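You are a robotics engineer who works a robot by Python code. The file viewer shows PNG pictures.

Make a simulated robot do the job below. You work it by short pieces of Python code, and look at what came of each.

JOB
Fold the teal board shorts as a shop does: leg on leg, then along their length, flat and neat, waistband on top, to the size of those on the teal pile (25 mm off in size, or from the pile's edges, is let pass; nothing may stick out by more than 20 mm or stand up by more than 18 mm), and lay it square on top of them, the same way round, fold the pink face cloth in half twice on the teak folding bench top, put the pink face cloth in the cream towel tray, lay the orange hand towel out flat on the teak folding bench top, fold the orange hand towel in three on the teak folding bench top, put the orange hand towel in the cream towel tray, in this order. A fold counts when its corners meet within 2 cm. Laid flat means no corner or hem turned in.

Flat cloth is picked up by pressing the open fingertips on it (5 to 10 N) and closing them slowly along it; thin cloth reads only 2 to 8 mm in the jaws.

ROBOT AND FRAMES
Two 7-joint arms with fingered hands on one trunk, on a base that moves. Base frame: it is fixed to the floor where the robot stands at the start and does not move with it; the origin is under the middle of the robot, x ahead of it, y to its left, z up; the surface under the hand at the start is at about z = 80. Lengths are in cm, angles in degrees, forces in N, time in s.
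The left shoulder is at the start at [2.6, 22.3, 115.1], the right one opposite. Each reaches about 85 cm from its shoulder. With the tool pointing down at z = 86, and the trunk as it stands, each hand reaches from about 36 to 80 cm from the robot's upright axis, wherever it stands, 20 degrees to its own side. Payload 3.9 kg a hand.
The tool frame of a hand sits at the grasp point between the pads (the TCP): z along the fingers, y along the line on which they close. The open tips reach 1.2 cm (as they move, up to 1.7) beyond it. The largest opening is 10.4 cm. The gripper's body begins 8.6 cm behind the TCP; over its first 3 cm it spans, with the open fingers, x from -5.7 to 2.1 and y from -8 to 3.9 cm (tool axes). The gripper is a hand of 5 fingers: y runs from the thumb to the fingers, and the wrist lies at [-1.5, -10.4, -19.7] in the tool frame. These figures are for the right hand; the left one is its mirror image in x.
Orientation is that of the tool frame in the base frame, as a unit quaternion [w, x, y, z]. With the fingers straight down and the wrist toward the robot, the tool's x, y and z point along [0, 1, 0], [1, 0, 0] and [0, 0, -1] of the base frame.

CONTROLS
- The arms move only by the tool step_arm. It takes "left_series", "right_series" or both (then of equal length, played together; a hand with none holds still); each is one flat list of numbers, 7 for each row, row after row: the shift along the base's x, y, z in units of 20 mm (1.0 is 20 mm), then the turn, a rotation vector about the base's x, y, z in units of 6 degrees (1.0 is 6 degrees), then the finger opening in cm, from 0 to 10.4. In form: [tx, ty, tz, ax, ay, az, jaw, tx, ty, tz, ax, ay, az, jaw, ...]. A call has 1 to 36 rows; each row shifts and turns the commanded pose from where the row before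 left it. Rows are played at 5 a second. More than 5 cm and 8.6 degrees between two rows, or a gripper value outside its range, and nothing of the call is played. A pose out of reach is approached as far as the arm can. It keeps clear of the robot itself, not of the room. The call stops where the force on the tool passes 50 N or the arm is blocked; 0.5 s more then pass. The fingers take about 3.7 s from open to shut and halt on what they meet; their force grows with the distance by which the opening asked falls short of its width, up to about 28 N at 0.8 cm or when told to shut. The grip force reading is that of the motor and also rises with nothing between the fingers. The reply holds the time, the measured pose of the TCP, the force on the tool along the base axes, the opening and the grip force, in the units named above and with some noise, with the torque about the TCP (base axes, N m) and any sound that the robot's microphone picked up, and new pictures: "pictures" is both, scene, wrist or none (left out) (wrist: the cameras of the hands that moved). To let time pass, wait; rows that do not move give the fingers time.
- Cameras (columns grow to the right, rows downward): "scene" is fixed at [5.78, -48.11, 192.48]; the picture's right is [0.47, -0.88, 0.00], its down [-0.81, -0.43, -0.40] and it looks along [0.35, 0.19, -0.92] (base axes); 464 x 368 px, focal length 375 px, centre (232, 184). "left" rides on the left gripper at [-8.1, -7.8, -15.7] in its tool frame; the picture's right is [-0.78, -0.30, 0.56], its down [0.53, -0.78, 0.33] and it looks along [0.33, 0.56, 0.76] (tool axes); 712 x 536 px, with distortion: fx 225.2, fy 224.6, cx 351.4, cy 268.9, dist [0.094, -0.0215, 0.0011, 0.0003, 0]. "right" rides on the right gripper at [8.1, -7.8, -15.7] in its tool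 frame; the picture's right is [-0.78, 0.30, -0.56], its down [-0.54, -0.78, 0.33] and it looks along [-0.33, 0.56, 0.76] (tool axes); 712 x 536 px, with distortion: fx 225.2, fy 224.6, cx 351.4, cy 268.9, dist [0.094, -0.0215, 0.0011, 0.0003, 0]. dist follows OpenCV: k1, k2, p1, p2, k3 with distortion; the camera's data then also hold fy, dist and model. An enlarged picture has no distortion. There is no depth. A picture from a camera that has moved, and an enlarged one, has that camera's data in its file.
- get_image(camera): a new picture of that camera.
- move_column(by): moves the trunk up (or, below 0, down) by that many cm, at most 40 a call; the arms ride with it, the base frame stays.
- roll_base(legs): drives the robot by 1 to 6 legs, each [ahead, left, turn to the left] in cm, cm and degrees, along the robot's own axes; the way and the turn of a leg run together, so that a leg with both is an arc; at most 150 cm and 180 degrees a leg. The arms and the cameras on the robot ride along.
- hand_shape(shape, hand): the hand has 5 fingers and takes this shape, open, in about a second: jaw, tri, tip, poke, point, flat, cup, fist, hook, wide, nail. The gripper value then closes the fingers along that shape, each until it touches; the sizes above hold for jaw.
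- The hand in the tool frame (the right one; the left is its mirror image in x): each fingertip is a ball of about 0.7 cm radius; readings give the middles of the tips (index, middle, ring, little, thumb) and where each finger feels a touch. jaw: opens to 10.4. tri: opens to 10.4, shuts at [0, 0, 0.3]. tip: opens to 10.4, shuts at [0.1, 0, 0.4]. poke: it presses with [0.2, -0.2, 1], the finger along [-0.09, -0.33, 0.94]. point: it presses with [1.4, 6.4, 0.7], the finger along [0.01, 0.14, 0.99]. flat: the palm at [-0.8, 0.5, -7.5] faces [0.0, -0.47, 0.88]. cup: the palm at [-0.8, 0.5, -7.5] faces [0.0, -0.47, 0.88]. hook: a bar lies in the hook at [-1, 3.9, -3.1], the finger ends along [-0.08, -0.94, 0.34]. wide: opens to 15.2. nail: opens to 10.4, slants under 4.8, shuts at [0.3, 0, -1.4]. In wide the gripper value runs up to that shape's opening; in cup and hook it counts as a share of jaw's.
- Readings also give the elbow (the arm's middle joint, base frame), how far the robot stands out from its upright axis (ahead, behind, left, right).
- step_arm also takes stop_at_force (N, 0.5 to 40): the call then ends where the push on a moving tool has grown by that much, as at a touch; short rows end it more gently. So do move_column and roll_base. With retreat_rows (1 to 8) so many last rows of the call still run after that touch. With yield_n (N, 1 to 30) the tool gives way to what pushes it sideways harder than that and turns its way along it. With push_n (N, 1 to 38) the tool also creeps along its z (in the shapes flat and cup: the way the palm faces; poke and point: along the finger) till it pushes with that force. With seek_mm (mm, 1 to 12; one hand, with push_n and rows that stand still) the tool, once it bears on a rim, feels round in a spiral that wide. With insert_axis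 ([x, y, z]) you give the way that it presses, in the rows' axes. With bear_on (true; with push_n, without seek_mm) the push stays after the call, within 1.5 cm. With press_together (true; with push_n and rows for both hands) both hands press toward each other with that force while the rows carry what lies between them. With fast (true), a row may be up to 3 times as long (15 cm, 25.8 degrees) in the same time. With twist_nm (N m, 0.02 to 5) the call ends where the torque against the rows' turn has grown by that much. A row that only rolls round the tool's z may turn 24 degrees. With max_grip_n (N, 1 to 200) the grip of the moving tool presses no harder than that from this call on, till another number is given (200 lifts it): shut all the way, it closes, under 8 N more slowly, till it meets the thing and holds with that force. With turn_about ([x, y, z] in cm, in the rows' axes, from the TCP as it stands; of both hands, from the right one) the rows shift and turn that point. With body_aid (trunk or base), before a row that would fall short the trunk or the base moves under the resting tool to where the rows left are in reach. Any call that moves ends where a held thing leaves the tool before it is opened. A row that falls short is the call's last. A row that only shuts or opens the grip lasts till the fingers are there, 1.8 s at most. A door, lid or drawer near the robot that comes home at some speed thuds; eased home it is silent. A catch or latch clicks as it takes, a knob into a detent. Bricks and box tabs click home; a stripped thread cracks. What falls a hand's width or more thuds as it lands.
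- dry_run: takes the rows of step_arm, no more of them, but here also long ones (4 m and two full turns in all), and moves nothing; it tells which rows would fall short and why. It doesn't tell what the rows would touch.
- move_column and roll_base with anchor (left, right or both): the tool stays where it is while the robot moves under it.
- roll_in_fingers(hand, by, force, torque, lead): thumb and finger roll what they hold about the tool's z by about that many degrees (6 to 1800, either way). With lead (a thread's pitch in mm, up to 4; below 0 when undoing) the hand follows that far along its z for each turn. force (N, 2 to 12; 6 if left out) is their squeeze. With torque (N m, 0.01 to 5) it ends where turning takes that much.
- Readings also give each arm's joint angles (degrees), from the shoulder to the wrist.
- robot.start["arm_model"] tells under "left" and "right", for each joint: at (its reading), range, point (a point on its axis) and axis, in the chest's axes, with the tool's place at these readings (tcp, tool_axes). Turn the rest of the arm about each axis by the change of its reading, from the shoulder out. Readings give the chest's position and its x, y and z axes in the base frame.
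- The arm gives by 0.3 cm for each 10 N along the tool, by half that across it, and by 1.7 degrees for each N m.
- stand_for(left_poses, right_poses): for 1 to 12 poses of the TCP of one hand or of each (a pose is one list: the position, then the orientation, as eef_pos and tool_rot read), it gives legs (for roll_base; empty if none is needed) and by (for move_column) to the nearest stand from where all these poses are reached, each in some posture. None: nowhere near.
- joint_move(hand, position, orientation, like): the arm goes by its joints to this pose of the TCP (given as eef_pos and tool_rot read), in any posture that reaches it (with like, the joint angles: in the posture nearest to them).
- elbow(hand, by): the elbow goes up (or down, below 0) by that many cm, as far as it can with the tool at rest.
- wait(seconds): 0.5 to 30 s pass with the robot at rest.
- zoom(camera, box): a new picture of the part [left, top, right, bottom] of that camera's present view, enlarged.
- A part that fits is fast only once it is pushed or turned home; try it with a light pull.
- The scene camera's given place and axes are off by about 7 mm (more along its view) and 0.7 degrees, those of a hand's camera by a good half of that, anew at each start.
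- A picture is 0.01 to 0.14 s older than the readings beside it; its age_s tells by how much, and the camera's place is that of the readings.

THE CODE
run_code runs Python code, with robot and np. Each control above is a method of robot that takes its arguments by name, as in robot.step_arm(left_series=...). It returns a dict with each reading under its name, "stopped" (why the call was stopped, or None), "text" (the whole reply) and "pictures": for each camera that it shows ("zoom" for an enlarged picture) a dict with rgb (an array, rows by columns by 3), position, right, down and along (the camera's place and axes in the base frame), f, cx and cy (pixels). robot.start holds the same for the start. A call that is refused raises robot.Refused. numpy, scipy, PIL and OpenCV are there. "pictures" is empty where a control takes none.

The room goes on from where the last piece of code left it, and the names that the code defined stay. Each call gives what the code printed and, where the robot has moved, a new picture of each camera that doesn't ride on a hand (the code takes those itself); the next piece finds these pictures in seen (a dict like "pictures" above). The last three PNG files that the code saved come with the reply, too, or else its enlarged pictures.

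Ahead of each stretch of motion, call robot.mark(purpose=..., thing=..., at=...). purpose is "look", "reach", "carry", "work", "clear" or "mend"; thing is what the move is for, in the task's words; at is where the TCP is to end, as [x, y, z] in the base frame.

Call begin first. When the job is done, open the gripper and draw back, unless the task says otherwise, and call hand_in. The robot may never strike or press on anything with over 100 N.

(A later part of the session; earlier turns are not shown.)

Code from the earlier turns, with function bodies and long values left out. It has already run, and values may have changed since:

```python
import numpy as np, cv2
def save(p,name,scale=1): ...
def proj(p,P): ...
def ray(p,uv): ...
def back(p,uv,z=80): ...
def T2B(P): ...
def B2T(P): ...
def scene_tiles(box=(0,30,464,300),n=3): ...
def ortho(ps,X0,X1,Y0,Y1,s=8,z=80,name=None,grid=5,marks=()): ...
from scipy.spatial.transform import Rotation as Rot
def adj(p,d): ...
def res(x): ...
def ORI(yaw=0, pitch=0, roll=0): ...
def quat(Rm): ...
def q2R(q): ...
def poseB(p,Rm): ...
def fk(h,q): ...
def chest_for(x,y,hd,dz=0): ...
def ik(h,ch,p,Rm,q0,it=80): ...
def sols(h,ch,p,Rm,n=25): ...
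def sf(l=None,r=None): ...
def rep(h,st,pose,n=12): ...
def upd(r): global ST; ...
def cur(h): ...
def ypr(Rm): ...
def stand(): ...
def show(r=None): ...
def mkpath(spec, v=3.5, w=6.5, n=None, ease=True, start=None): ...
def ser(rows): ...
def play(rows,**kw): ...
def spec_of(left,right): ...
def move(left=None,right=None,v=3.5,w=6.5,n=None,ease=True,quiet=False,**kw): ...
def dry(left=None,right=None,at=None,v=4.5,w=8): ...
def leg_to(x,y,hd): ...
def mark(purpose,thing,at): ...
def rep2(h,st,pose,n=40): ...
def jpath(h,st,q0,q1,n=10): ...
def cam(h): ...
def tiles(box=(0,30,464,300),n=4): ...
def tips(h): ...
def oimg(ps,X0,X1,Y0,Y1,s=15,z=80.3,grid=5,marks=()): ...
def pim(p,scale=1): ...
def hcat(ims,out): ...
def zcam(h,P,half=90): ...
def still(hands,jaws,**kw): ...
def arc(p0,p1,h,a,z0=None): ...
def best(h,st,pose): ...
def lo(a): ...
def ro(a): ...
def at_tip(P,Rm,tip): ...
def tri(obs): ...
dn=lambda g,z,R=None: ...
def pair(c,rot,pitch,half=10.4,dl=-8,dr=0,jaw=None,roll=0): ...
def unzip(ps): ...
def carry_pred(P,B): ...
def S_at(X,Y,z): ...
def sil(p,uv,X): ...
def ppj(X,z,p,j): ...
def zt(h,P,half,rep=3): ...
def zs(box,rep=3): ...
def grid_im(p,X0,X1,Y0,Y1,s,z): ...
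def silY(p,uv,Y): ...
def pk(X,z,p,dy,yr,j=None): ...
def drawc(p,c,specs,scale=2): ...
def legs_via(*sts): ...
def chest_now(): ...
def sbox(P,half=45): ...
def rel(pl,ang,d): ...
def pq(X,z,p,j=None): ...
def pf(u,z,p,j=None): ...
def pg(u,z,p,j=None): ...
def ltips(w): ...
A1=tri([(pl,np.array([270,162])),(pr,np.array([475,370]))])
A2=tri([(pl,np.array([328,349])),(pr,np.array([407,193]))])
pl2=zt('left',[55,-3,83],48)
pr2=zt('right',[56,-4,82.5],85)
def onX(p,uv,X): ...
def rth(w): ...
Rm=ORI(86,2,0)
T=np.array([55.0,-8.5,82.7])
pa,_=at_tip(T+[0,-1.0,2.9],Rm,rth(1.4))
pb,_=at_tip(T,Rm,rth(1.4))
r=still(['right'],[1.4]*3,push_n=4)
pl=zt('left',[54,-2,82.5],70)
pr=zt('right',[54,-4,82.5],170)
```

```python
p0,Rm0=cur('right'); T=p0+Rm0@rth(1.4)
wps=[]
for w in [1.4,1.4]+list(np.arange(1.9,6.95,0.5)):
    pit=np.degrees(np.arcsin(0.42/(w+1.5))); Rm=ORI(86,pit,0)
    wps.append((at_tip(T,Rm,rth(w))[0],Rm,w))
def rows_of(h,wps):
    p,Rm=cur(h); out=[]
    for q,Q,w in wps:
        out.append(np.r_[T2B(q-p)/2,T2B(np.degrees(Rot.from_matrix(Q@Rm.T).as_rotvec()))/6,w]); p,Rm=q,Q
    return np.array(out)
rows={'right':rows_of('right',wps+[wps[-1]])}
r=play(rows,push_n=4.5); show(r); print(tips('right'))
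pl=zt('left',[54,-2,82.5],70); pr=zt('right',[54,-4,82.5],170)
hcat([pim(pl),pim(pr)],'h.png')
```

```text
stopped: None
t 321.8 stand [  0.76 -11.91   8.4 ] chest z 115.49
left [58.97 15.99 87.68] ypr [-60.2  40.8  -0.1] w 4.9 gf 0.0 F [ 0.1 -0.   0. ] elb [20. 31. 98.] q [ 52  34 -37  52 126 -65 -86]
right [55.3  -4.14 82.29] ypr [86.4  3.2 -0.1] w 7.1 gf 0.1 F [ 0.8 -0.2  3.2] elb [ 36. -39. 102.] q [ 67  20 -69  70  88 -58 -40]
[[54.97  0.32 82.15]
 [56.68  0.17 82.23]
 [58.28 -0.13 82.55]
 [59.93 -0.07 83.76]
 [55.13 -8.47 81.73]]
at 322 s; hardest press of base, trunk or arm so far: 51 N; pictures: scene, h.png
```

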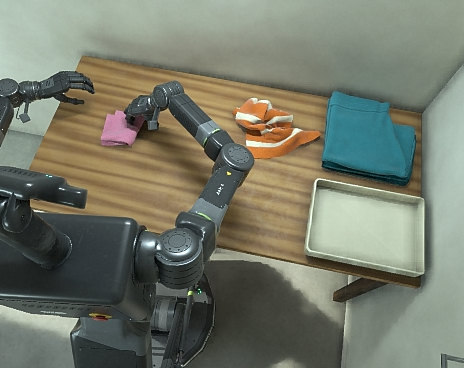

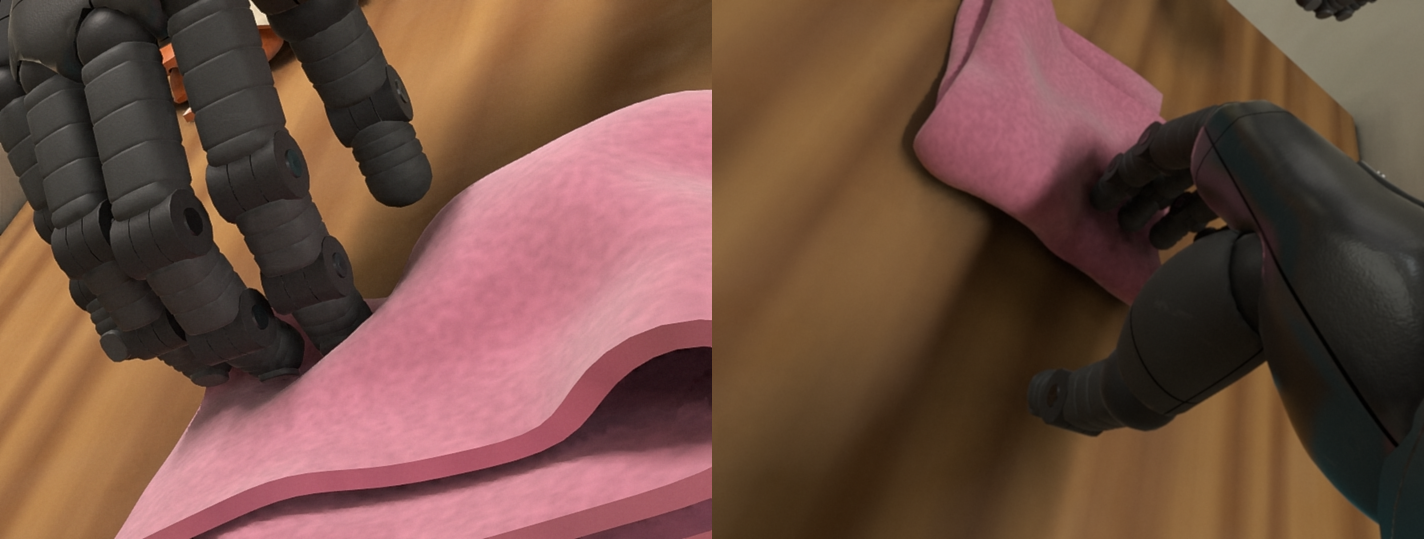

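```python
pl=zt('left',[55,6,82],85); pr=zt('right',[55,6,82],60)
hcat([pim(pl),pim(pr)],'h.png')
p=sbox([54,4,82],28)
hcat([pim(p,2),oimg([p],44,64,-6,14,s=36,z=81.8,grid=2)],'s.png')
```

```text
at 322 s; hardest press of base, trunk or arm so far: 51 N; pictures: h.png, s.png
```

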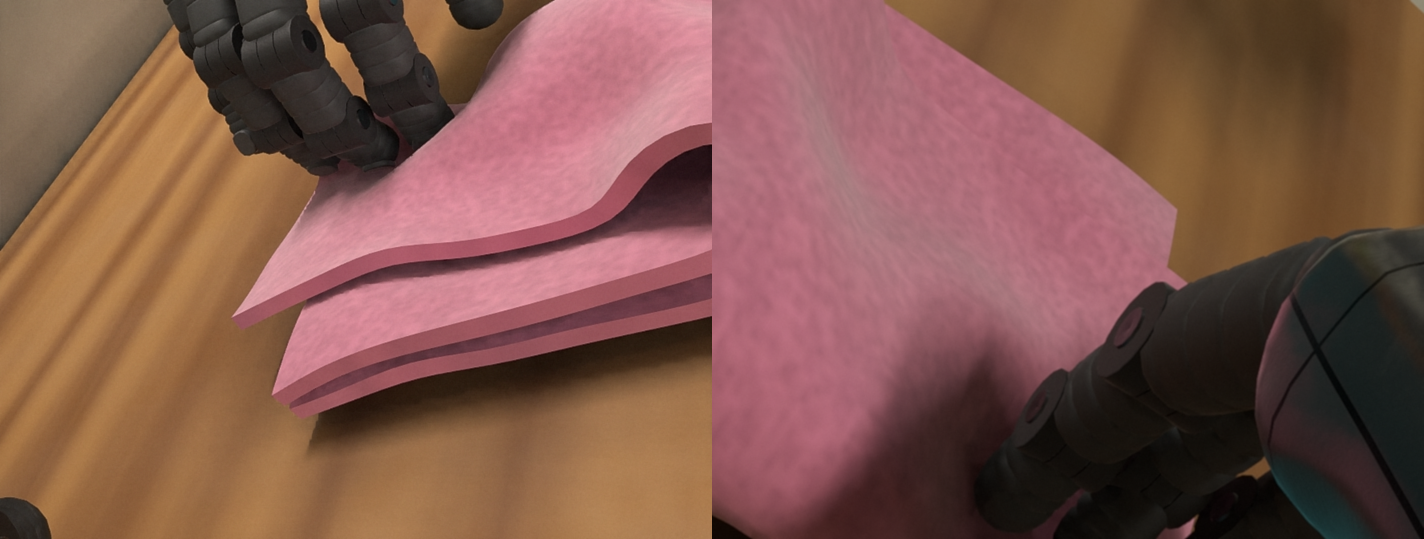

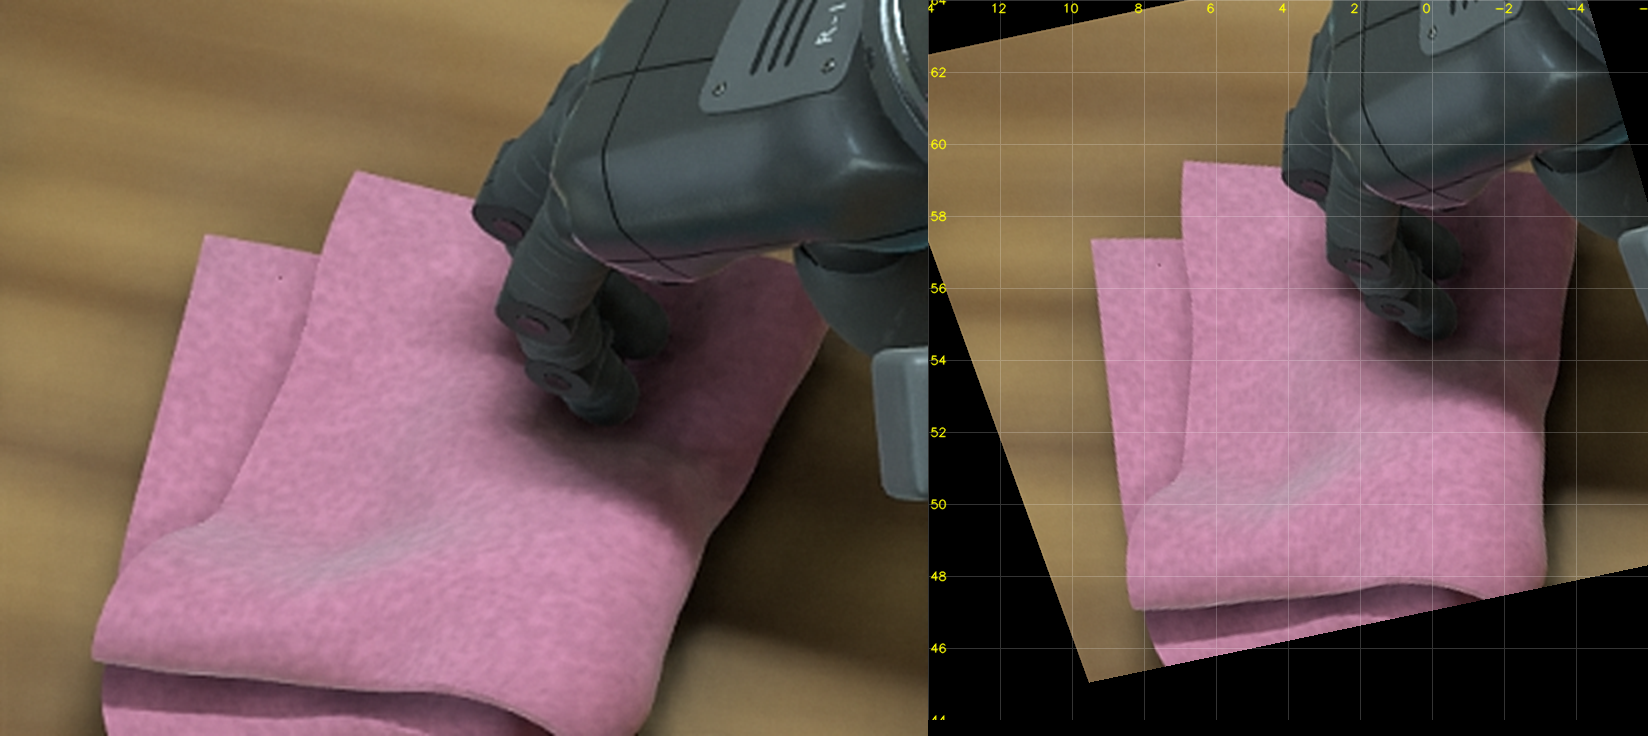

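```python
p0=cur('right')[0]
mark('clear','pink face cloth',[53,-10,89])
move(right=[(p0+[0,0,2.5],ORI(86,3,0),6.9),([53,-10,89.5],ORI(62,10,0),6.0)],v=2.2,w=6)
pl=zt('left',[55,6,82],85); pr=zt('right',[55,4,82],70)
hcat([pim(pl),pim(pr)],'h.png')
p=sbox([54,4,82],28)
hcat([pim(p,2),oimg([p],44,64,-6,14,s=36,z=81.8,grid=2)],'s.png')
```

```text
stopped: None
t 323.7 stand [  0.76 -11.91   8.4 ] chest z 115.51
left [58.98 15.96 87.67] ypr [-60.2  40.8  -0.1] w 4.9 gf 0.0 F [0. 0. 0.] elb [20. 31. 98.] q [ 52  34 -37  52 126 -65 -86]
right [ 53.   -10.08  89.4 ] ypr [61.7  9.7  0.4] w 5.98 gf 0.0 F [ 0.6 -0.1  0.1] elb [ 33. -49. 104.] q [ 65  39 -67 101  67 -51   4]
at 324 s; hardest press of base, trunk or arm so far: 51 N; pictures: scene, h.png, s.png
```

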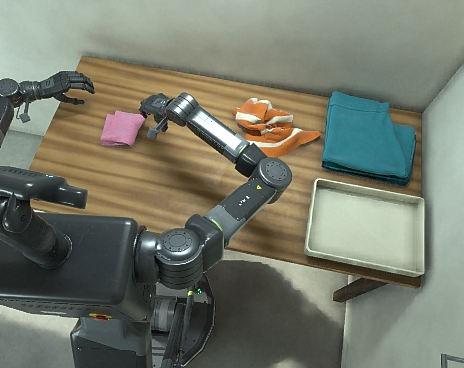

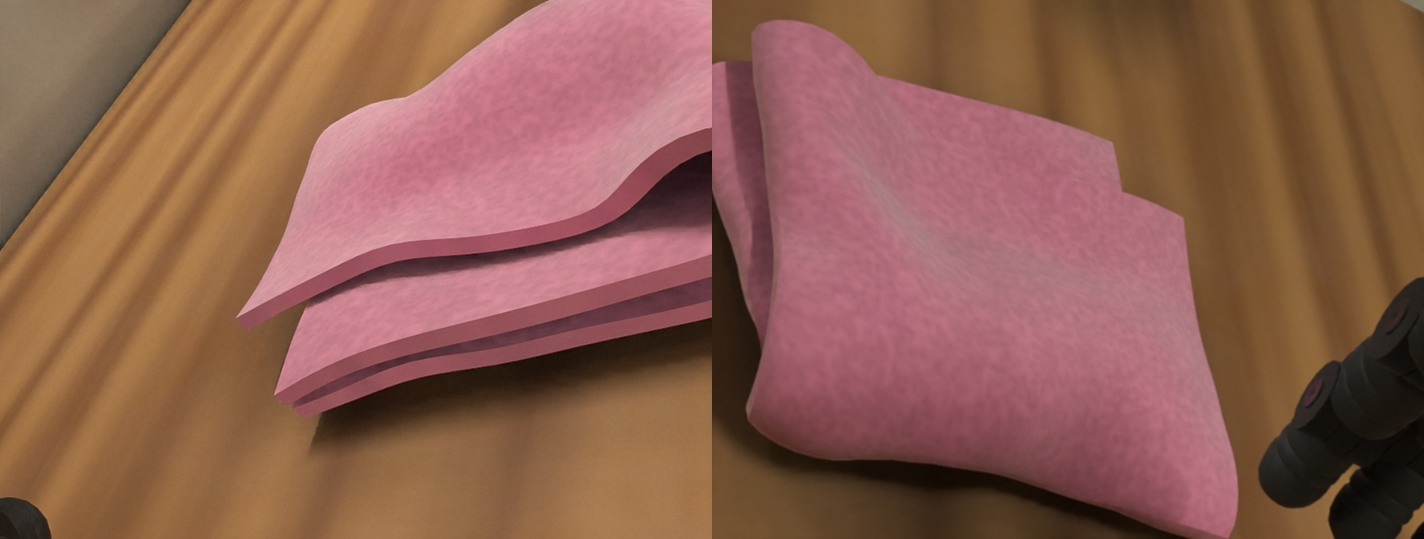

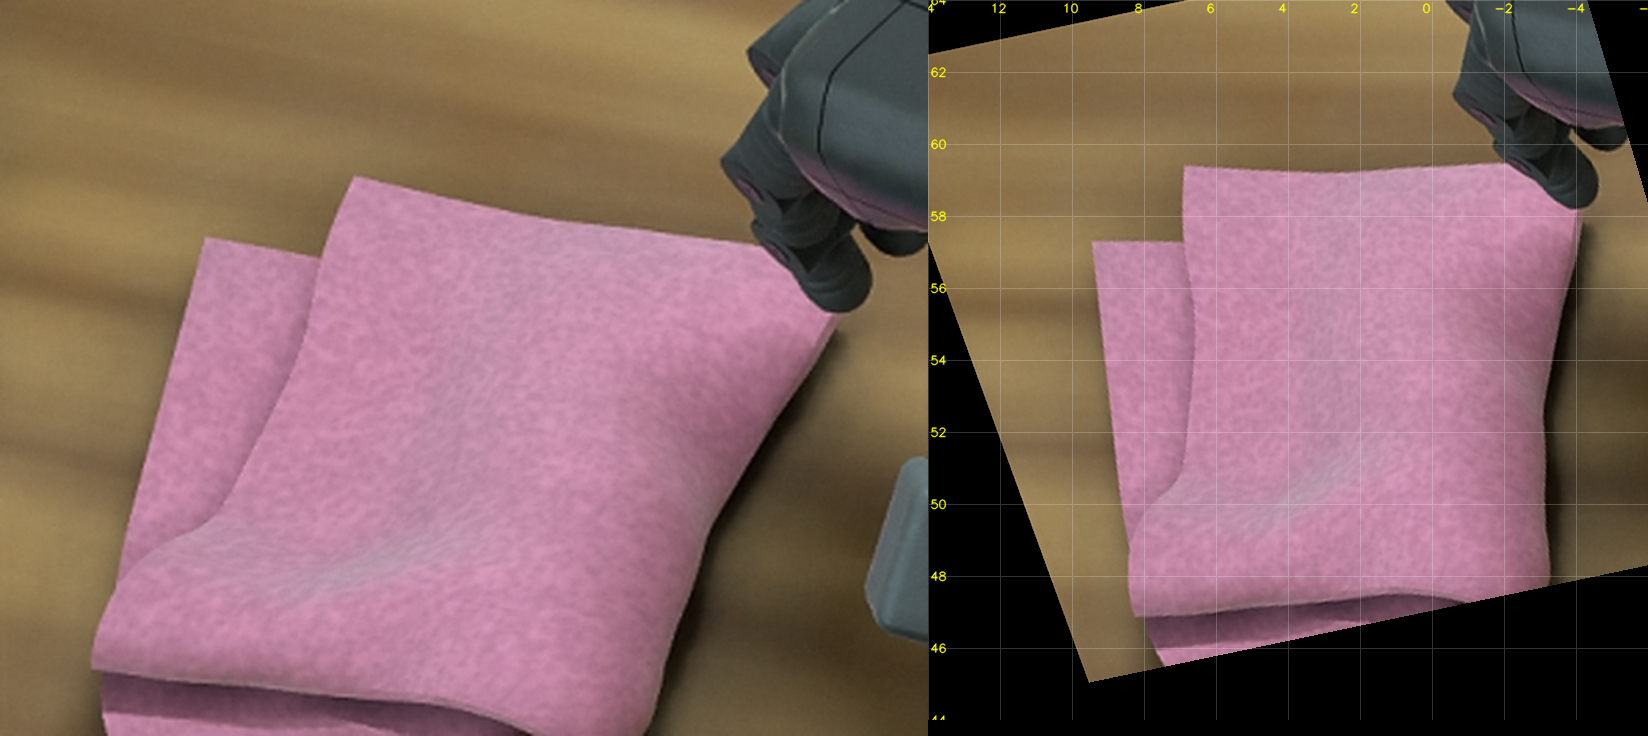

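```python
A1=tri([(pl,np.array([236,318])),(pr,np.array([1183-712,217]))]); A2=tri([(pl,np.array([275,394])),(pr,np.array([1112-712,141]))])
A1s=tri([(pl,np.array([236,318])),(p,np.array([354/2,176/2]))]); A2s=tri([(pl,np.array([275,394])),(p,np.array([205/2,237/2]))])
print(A1,A2,A1s,A2s)
def lth(w): return np.array([0,-(0.79+w/2),0.28])
Rm=ORI(-68,44,0)
pa,_=at_tip([58.4,8.3,82.8],Rm,lth(3.2)); print(pa,best('left',(*stand(),0),(pa,Rm)))
mark('reach','pink face cloth',pa)
move(left=[(pa,Rm,3.2)],v=2.2)
print(tips('left'))
pl=zt('left',[57,7,82],70); pr=zt('right',[57,7,82],50)
hcat([pim(pl),pim(pr)],'h.png')
```

```text
(array([58.89,  6.82, 82.3 ]), [9.8, 8.4]) (array([57.15,  9.62, 81.77]), [11.1, 8.2]) (array([59.  ,  6.64, 82.11]), [7.1, 4.3]) (array([57.22,  9.48, 81.59]), [7.7, 4.0])
[58.97  6.89 84.66] (np.float64(40.603145509573295), array([ 51.54,  22.94, -36.87,  47.41, 123.4 , -67.64, -91.87]), array([22.42, 25.73, 95.81]))
stopped: None
t 325.6 stand [  0.76 -11.91   8.4 ] chest z 115.51
left [58.99  6.87 84.68] ypr [-67.8  44.1  -0.2] w 3.14 gf 0.1 F [-0.1  0.   0.1] elb [22. 26. 96.] q [ 51  23 -37  47 124 -68 -92]
right [ 52.99 -10.09  89.4 ] ypr [61.8  9.6  0.3] w 5.98 gf 0.0 F [0.3 0.3 0.4] elb [ 33. -49. 104.] q [ 65  39 -67 101  68 -52   4]
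[[59.13  4.88 85.94]
 [60.84  5.4  86.03]
 [62.21  6.29 86.27]
 [63.36  7.51 87.36]
 [58.44  8.12 82.94]]
at 326 s; hardest press of base, trunk or arm so far: 51 N; pictures: scene, h.png
```

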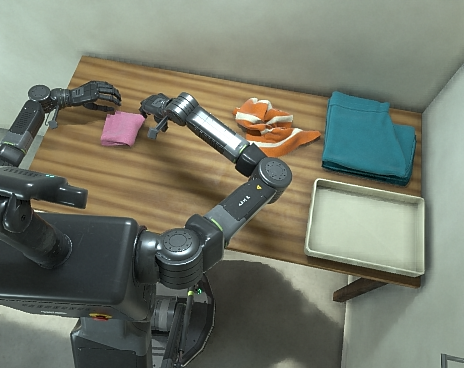

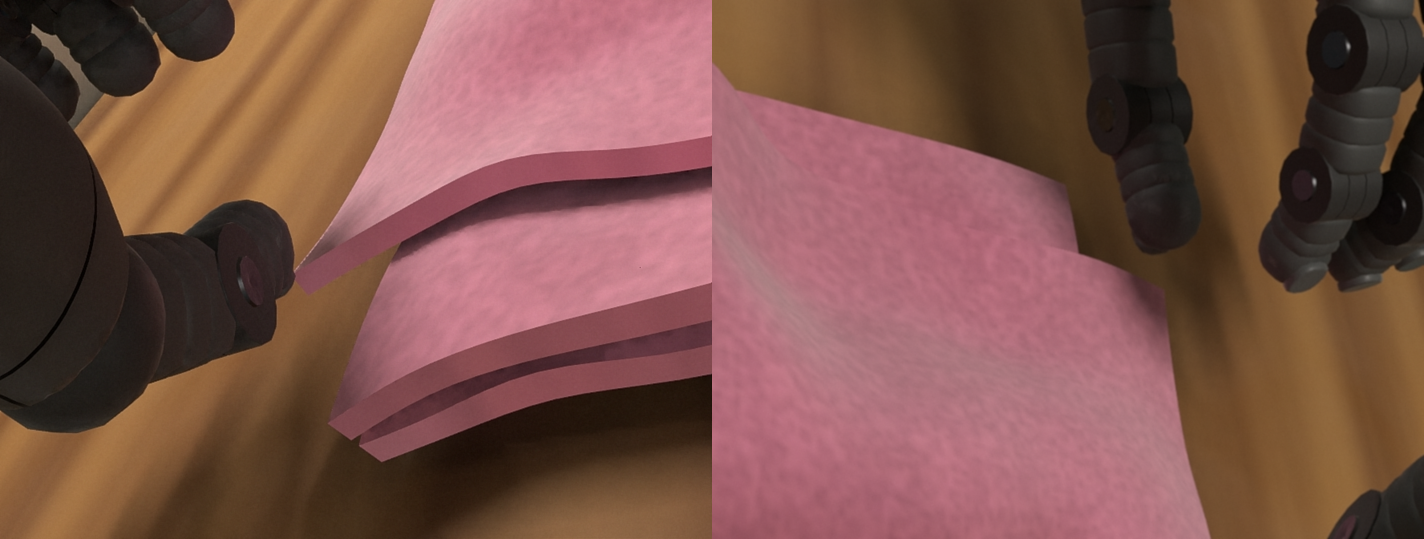

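```python
Rm=ORI(-68,44,0)
W=[[58.4,8.0,81.45],[58.15,6.4,81.45],[57.6,6.0,82.0]]
mark('work','pink face cloth',at_tip(W[-1],Rm,lth(3.2))[0])
move(left=[(at_tip(q,Rm,lth(3.2))[0],Rm,3.2) for q in W],v=0.8)
print(tips('left'))
pl=zt('left',[57,7,82],80); pr=zt('right',[57,7,82],50)
hcat([pim(pl),pim(pr)],'h.png')
```

```text
stopped: None
t 327.4 stand [  0.76 -11.91   8.4 ] chest z 115.53
left [58.17  4.53 83.91] ypr [-68.1  44.1   0.4] w 3.14 gf 0.1 F [-0.1 -0.1  0. ] elb [21. 26. 95.] q [ 49  24 -39  52 125 -63 -92]
right [ 53.   -10.1   89.39] ypr [61.8  9.6  0.3] w 5.98 gf 0.0 F [0.4 0.3 0.3] elb [ 33. -49. 104.] q [ 65  39 -67 101  68 -52   4]
[[58.38  2.48 85.23]
 [59.88  3.11 85.29]
 [61.38  3.94 85.52]
 [62.52  5.15 86.61]
 [57.68  5.87 82.09]]
at 327 s; hardest press of base, trunk or arm so far: 51 N; pictures: scene, h.png
```

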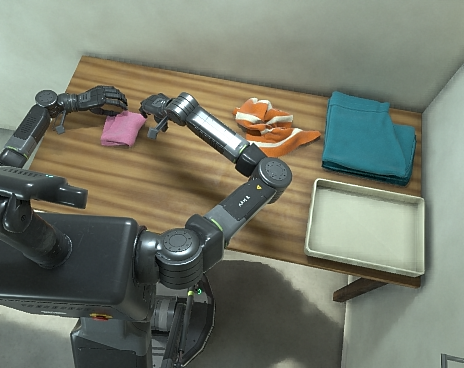

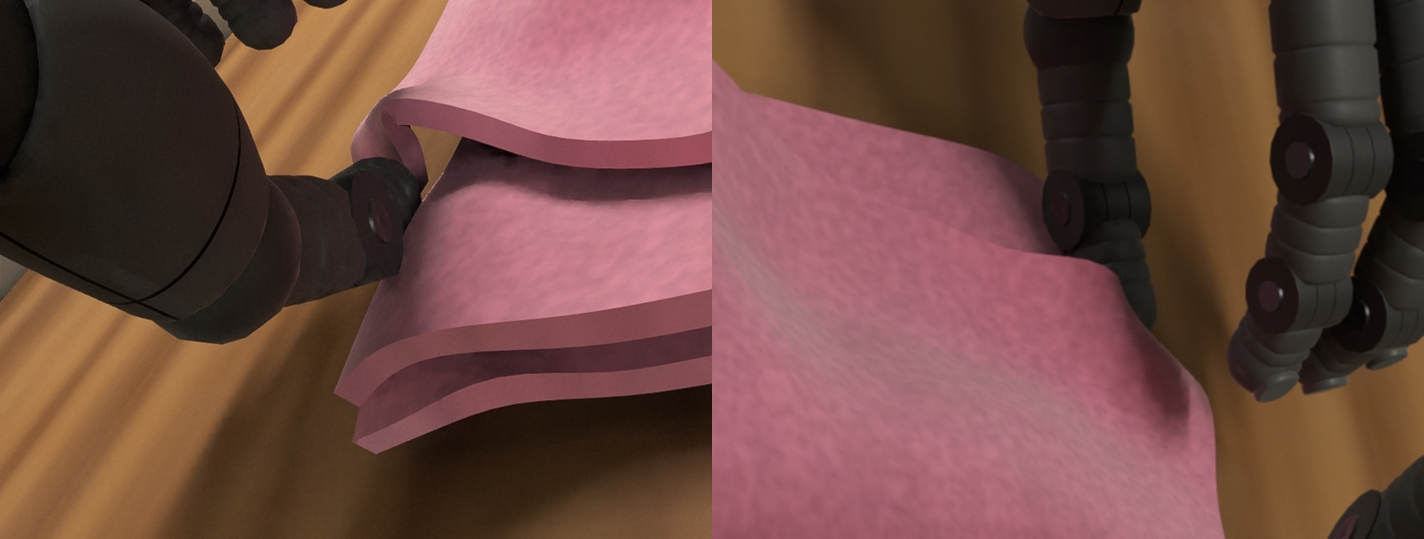

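```python
print(tri([(pl,np.array([390,93])),(pr,np.array([1110-712,268]))]))
def epi(pa,uva,pb,curve):
    best_=None
    c=np.array(curve,float); cs=np.vstack([np.linspace(c[i],c[i+1],20) for i in range(len(c)-1)])
    for uv in cs:
        P_,e=tri([(pa,np.array(uva)),(pb,uv)])
        if best_ is None or e[0]<best_[1][0]: best_=(P_.round(2),e,uv.round())
    return best_
cv=[(830-712,205),(920-712,228),(1010-712,252),(1085-712,260),(1112-712,270),(1135-712,318)]
for uv in [(390,93),(430,100),(500,122),(560,138),(640,140)]: print(uv,epi(pl,uv,pr,cv))
p=sbox([57,6,82],16)
hcat([pim(p,2),oimg([p],50,64,0,14,s=50,z=82.5,grid=2)],'s.png')
```

```text
(array([56.15,  4.97, 84.07]), [16.2, 14.3])
(390, 93) (array([55.67,  5.23, 84.02]), [0.2, 0.3], array([361., 259.]))
(430, 100) (array([54.99,  5.33, 83.71]), [0.7, 0.7], array([322., 255.]))
(500, 122) (array([53.8 ,  5.7 , 83.17]), [0.9, 0.8], array([251., 239.]))
(560, 138) (array([52.84,  6.01, 82.81]), [0.6, 0.6], array([194., 224.]))
(640, 140) (array([51.65,  6.18, 82.55]), [0.7, 0.6], array([127., 207.]))
at 327 s; hardest press of base, trunk or arm so far: 51 N; pictures: s.png
```

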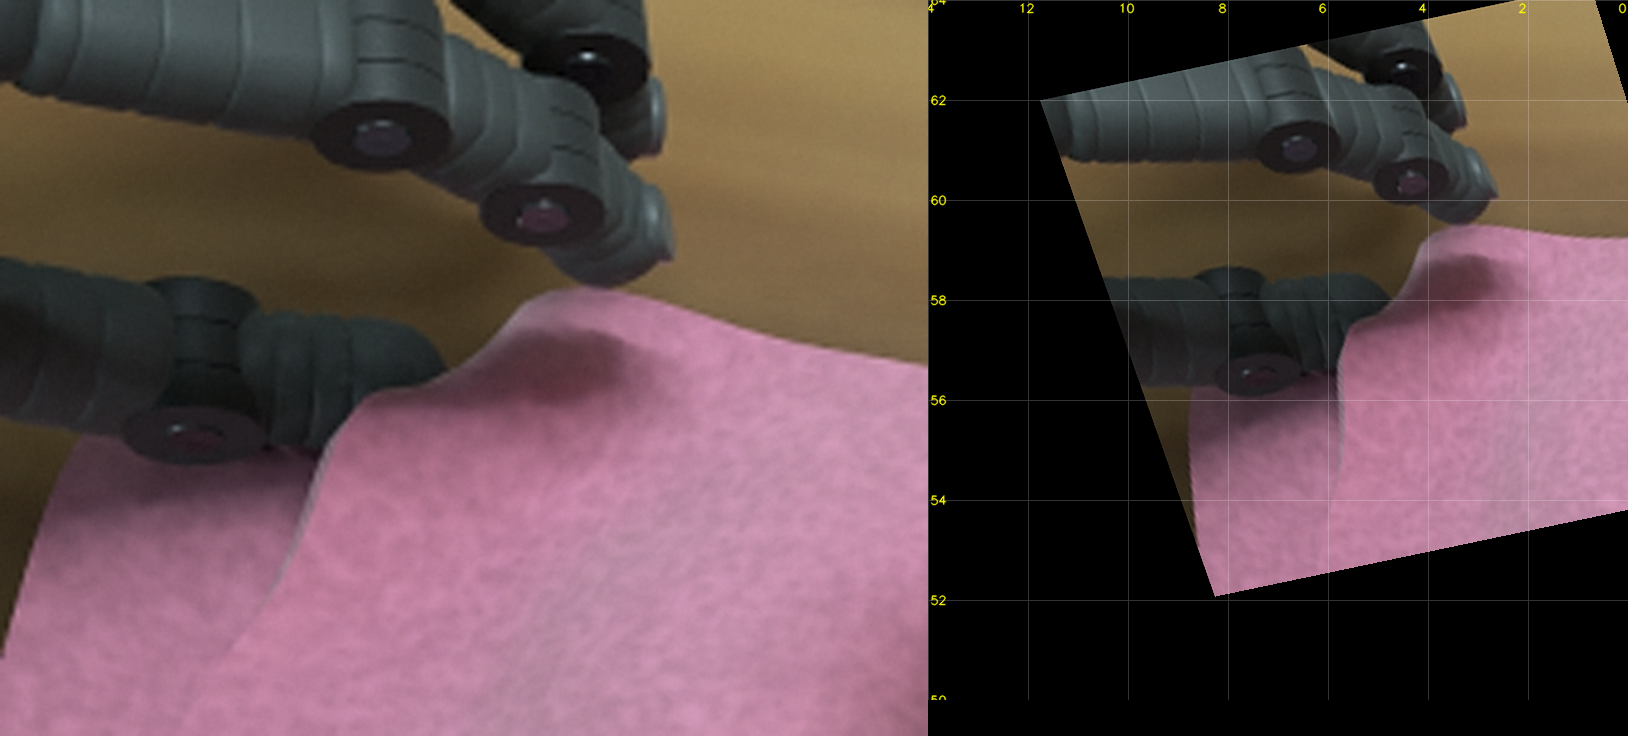

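```python
W=[[56.4,5.6,82.5],[55.9,4.7,82.6],[56.2,3.9,82.8]]
mark('mend','pink face cloth',at_tip(W[-1],Rm,lth(3.2))[0])
move(left=[(at_tip(q,Rm,lth(3.2))[0],Rm,3.2) for q in W],v=0.8)
print(tips('left'))
pl=zt('left',[56,5,82.5],90); pr=zt('right',[56,5,82.5],60)
hcat([pim(pl),pim(pr)],'h.png')
p=sbox([55,4,82],24)
hcat([pim(p,2),oimg([p],44,64,-6,14,s=36,z=82.2,grid=2)],'s.png')
```

```text
stopped: None
t 329.1 stand [  0.76 -11.91   8.4 ] chest z 115.53
left [56.77  2.51 84.57] ypr [-67.8  44.   -0.3] w 3.14 gf 0.1 F [-0.  -0.1 -0.2] elb [20. 26. 94.] q [ 46  25 -40  61 123 -59 -87]
right [ 53.01 -10.1   89.39] ypr [61.8  9.6  0.3] w 5.98 gf 0.0 F [0.7 0.2 0.5] elb [ 33. -49. 104.] q [ 65  39 -67 101  68 -52   4]
[[56.99  0.46 85.89]
 [58.49  1.09 85.94]
 [59.99  1.92 86.16]
 [61.14  3.13 87.24]
 [56.26  3.85 82.75]]
at 329 s; hardest press of base, trunk or arm so far: 51 N; pictures: scene, h.png, s.png
```

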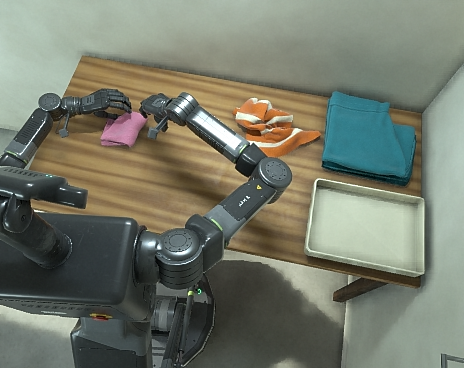

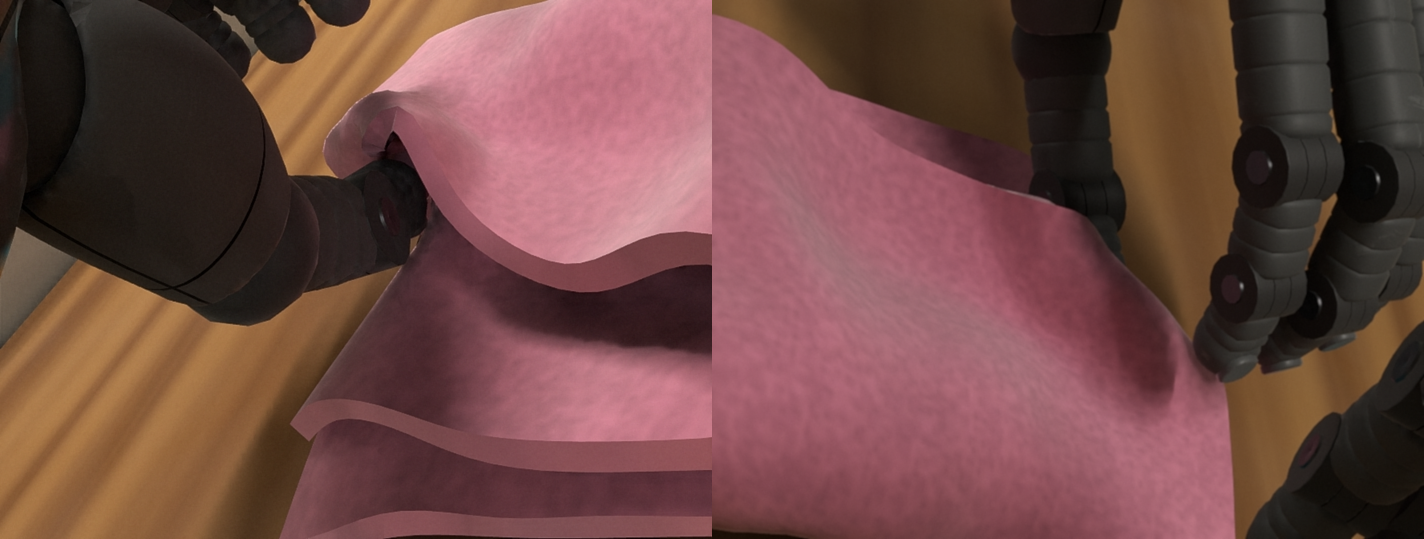

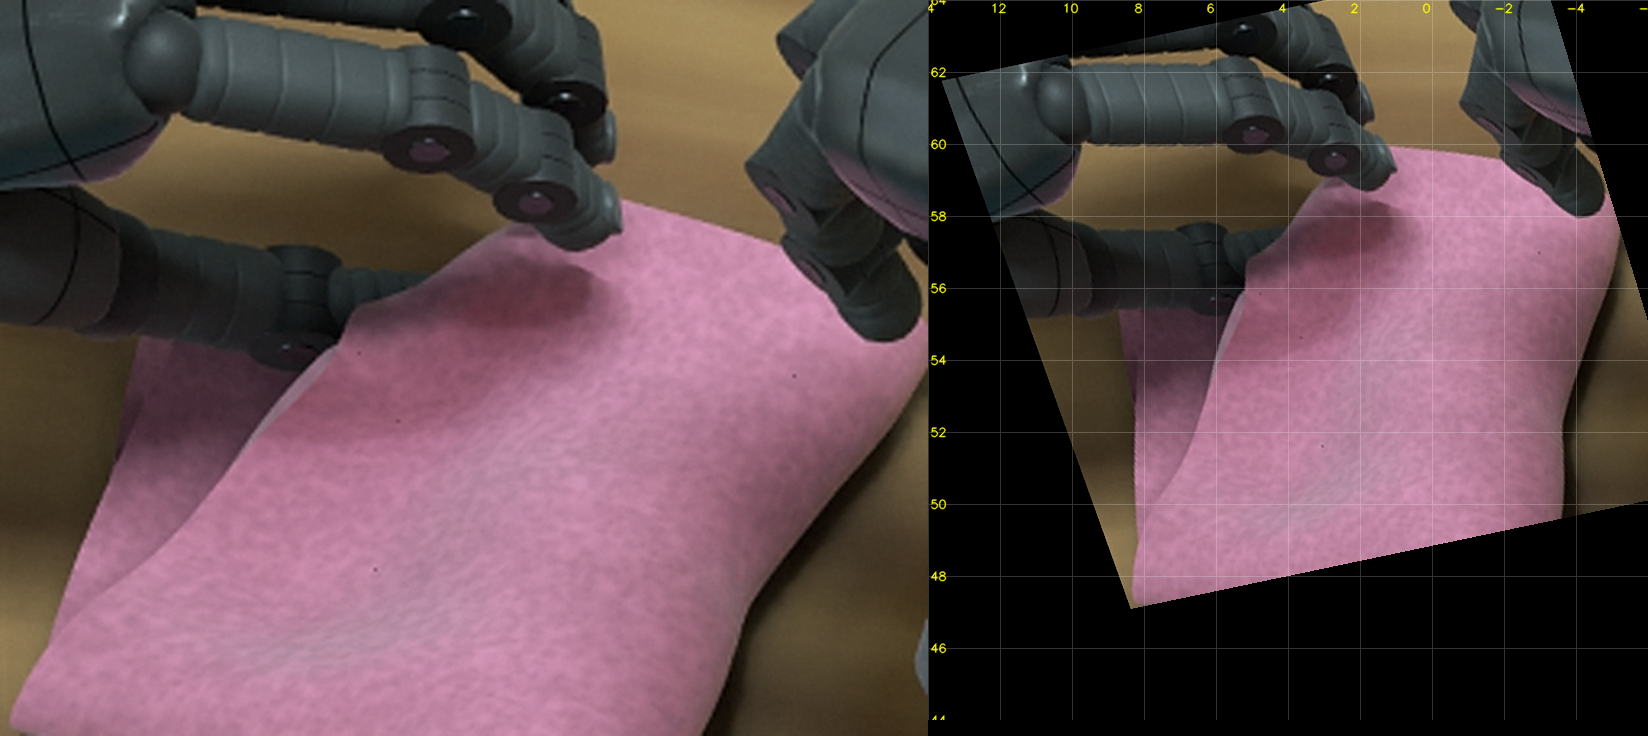

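```python
W=[[56.2,5.0,82.8],[57.3,6.3,82.8],[58.5,7.6,83.1],[58.9,9.2,83.4]]
mark('mend','pink face cloth',at_tip(W[-1],Rm,lth(3.2))[0])
move(left=[(at_tip(q,Rm,lth(3.2))[0],Rm,3.2) for q in W],v=1.0)
print(tips('left'))
pl=zt('left',[56,6,82],90); pr=zt('right',[56,5,82.5],60)
hcat([pim(pl),pim(pr)],'h.png')
p=sbox([55,4,82],24)
hcat([pim(p,2),oimg([p],44,64,-6,14,s=36,z=82.0,grid=2)],'s.png')
```

```text
stopped: None
t 331.1 stand [  0.76 -11.91   8.4 ] chest z 115.53
left [59.52  7.74 85.3 ] ypr [-68.1  44.1   0.4] w 3.14 gf 0.0 F [-0.1  0.  -0.3] elb [23. 26. 97.] q [ 53  23 -37  45 124 -69 -93]
right [ 53.   -10.09  89.39] ypr [61.8  9.6  0.3] w 5.98 gf 0.0 F [0.5 0.3 0.3] elb [ 33. -49. 104.] q [ 65  39 -67 101  67 -52   4]
[[59.74  5.69 86.62]
 [61.24  6.32 86.68]
 [62.73  7.16 86.91]
 [63.88  8.37 88.  ]
 [59.03  9.08 83.48]]
at 331 s; hardest press of base, trunk or arm so far: 51 N; pictures: scene, h.png, s.png
```

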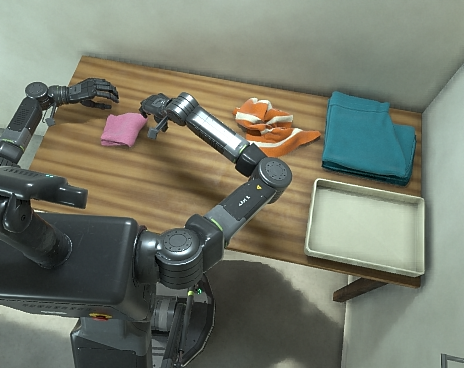

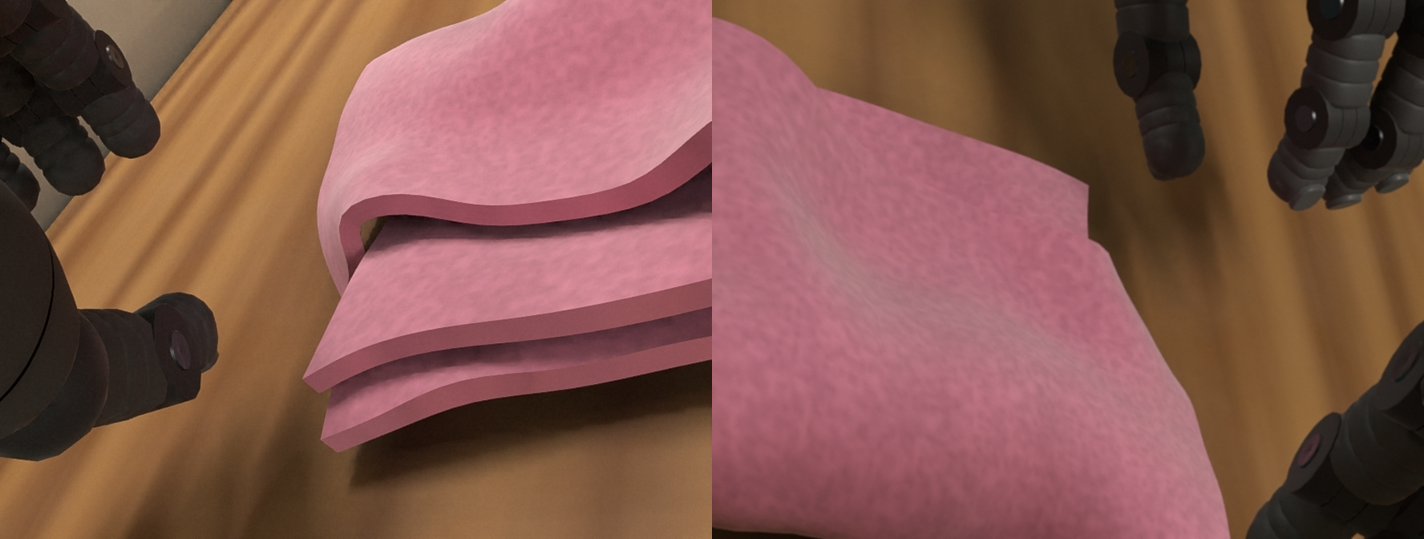

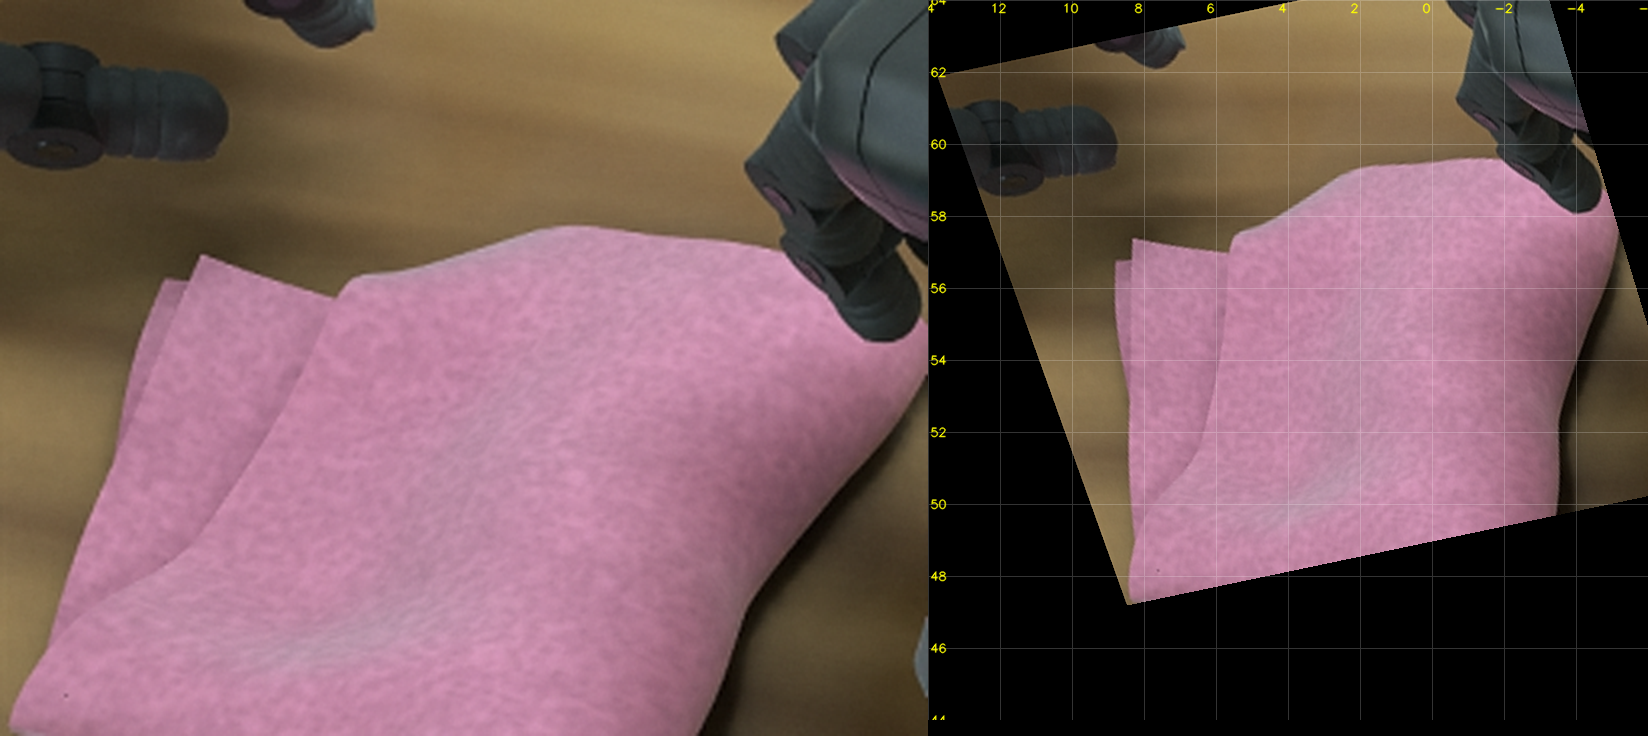

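```python
pl=zt('left',[58,1,82.5],55); pr=zt('right',[58,0,82.5],70); p=sbox([57,1,82.5],20)
hcat([pim(pl),pim(pr)],'h.png'); hcat([pim(p,2)],'s.png')
print(B2T(pl['position']),B2T(pr['position']),B2T(p['position']))
```

```text
[45.84 19.97 91.16] [ 41.14 -15.58 103.66] [ -7.01 -47.9  192.2 ]
at 331 s; hardest press of base, trunk or arm so far: 51 N; pictures: h.png, s.png
```

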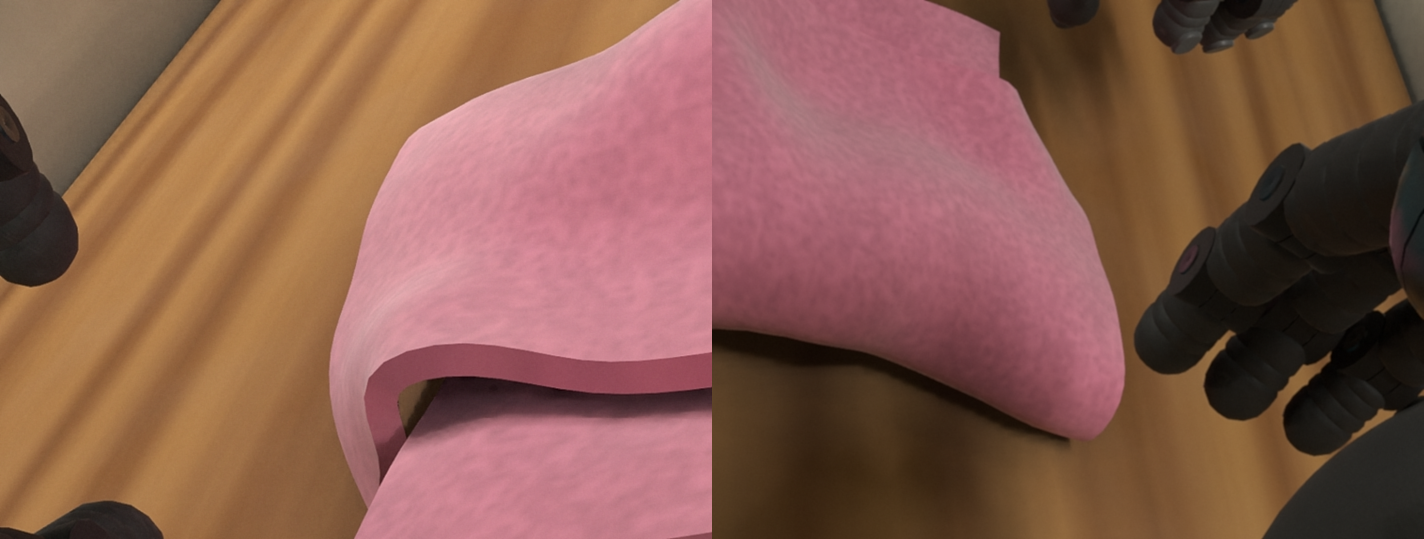

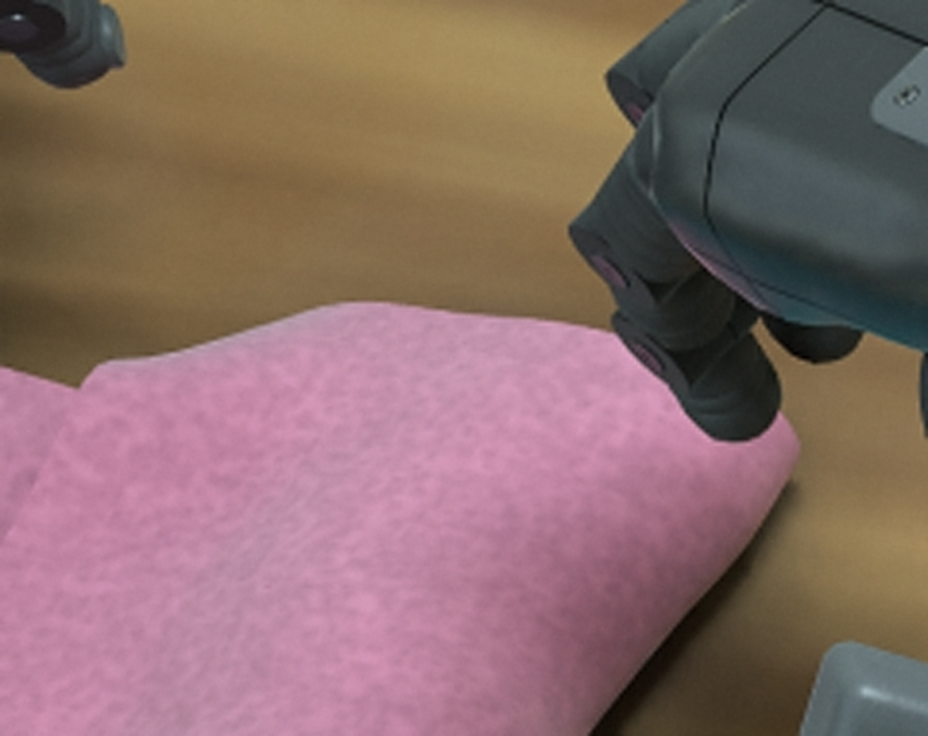

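```python
cs=[(x/2,y/2) for x,y in [(100,363),(200,345),(270,322),(345,302),(450,312),(560,322),(610,330),(700,360),(780,410),(800,445)]]
cr=[(x-712,y) for x,y in [(1015,88),(1035,130),(1062,175),(1085,215),(1100,260),(1116,310),(1125,370),(1117,415),(1090,440)]]
for uv in [(330,380),(340,310),(360,240),(380,185),(400,148),(420,127)]:
    print(uv,epi(pl,uv,p,cs),epi(pl,uv,pr,cr))
```

```text
(330, 380) (array([57.7 ,  4.08, 82.51]), [0.1, 0.2], array([ 92., 174.])) (array([61.74, -1.31, 79.58]), [0.5, 0.5], array([412., 377.]))
(340, 310) (array([60.05, -0.55, 81.23]), [0.0, 0.1], array([274., 160.])) (array([56.49,  4.59, 83.72]), [0.1, 0.1], array([306.,  95.]))
(360, 240) (array([59.74, -1.95, 81.72]), [0.4, 0.2], array([312., 167.])) (array([60.09, -2.51, 81.48]), [0.1, 0.2], array([411., 379.]))
(380, 185) (array([59.37, -3.04, 82.11]), [0.0, 0.1], array([341., 177.])) (array([59.47, -3.21, 82.04]), [0.2, 0.1], array([409., 391.]))
(400, 148) (array([59.02, -3.82, 82.32]), [0.5, 0.2], array([361., 187.])) (array([59.04, -3.87, 82.3 ]), [0.1, 0.1], array([406., 408.]))
(420, 127) (array([58.77, -4.47, 82.29]), [0.1, 0.2], array([379., 198.])) (array([58.67, -4.28, 82.36]), [0.1, 0.2], array([399., 420.]))
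at 331 s; hardest press of base, trunk or arm so far: 51 N; pictures: none, as the robot has not moved
```

```python
def lth(w): return np.array([0,-(0.79+w/2),0.28])
def pose_pin(T,w,yaw,dz):
    pit=np.degrees(np.arcsin((dz+0.14)/(w+1.5))); Rm=ORI(yaw,pit,0); return (at_tip(T,Rm,lth(w))[0],Rm,w)
T=np.array([52.5,7.65,81.75])
a=pose_pin(T+[0,0,3.2],6.6,-66,1.25); b=pose_pin(T,6.6,-66,1.25); print(b[0],ypr(b[1]))
mark('mend','pink face cloth',b[0])
move(left=[a],right=[([53,-14,90],ORI(55,12,0),6.0)],v=2,w=6,quiet=True)
print(tips('left'))
pl=zt('left',[54,4,82],130); pr=zt('right',[54,4,82.5],55)
hcat([pim(pl),pim(pr)],'h.png')
```

```text
[54.12  4.01 82.73] [-66.     9.88   0.  ]
[[55.07  0.15 86.27]
 [56.65  0.83 86.28]
 [58.18  1.45 86.58]
 [59.58  2.16 87.9 ]
 [52.47  7.69 84.99]]
at 334 s; hardest press of base, trunk or arm so far: 51 N; pictures: scene, h.png
```

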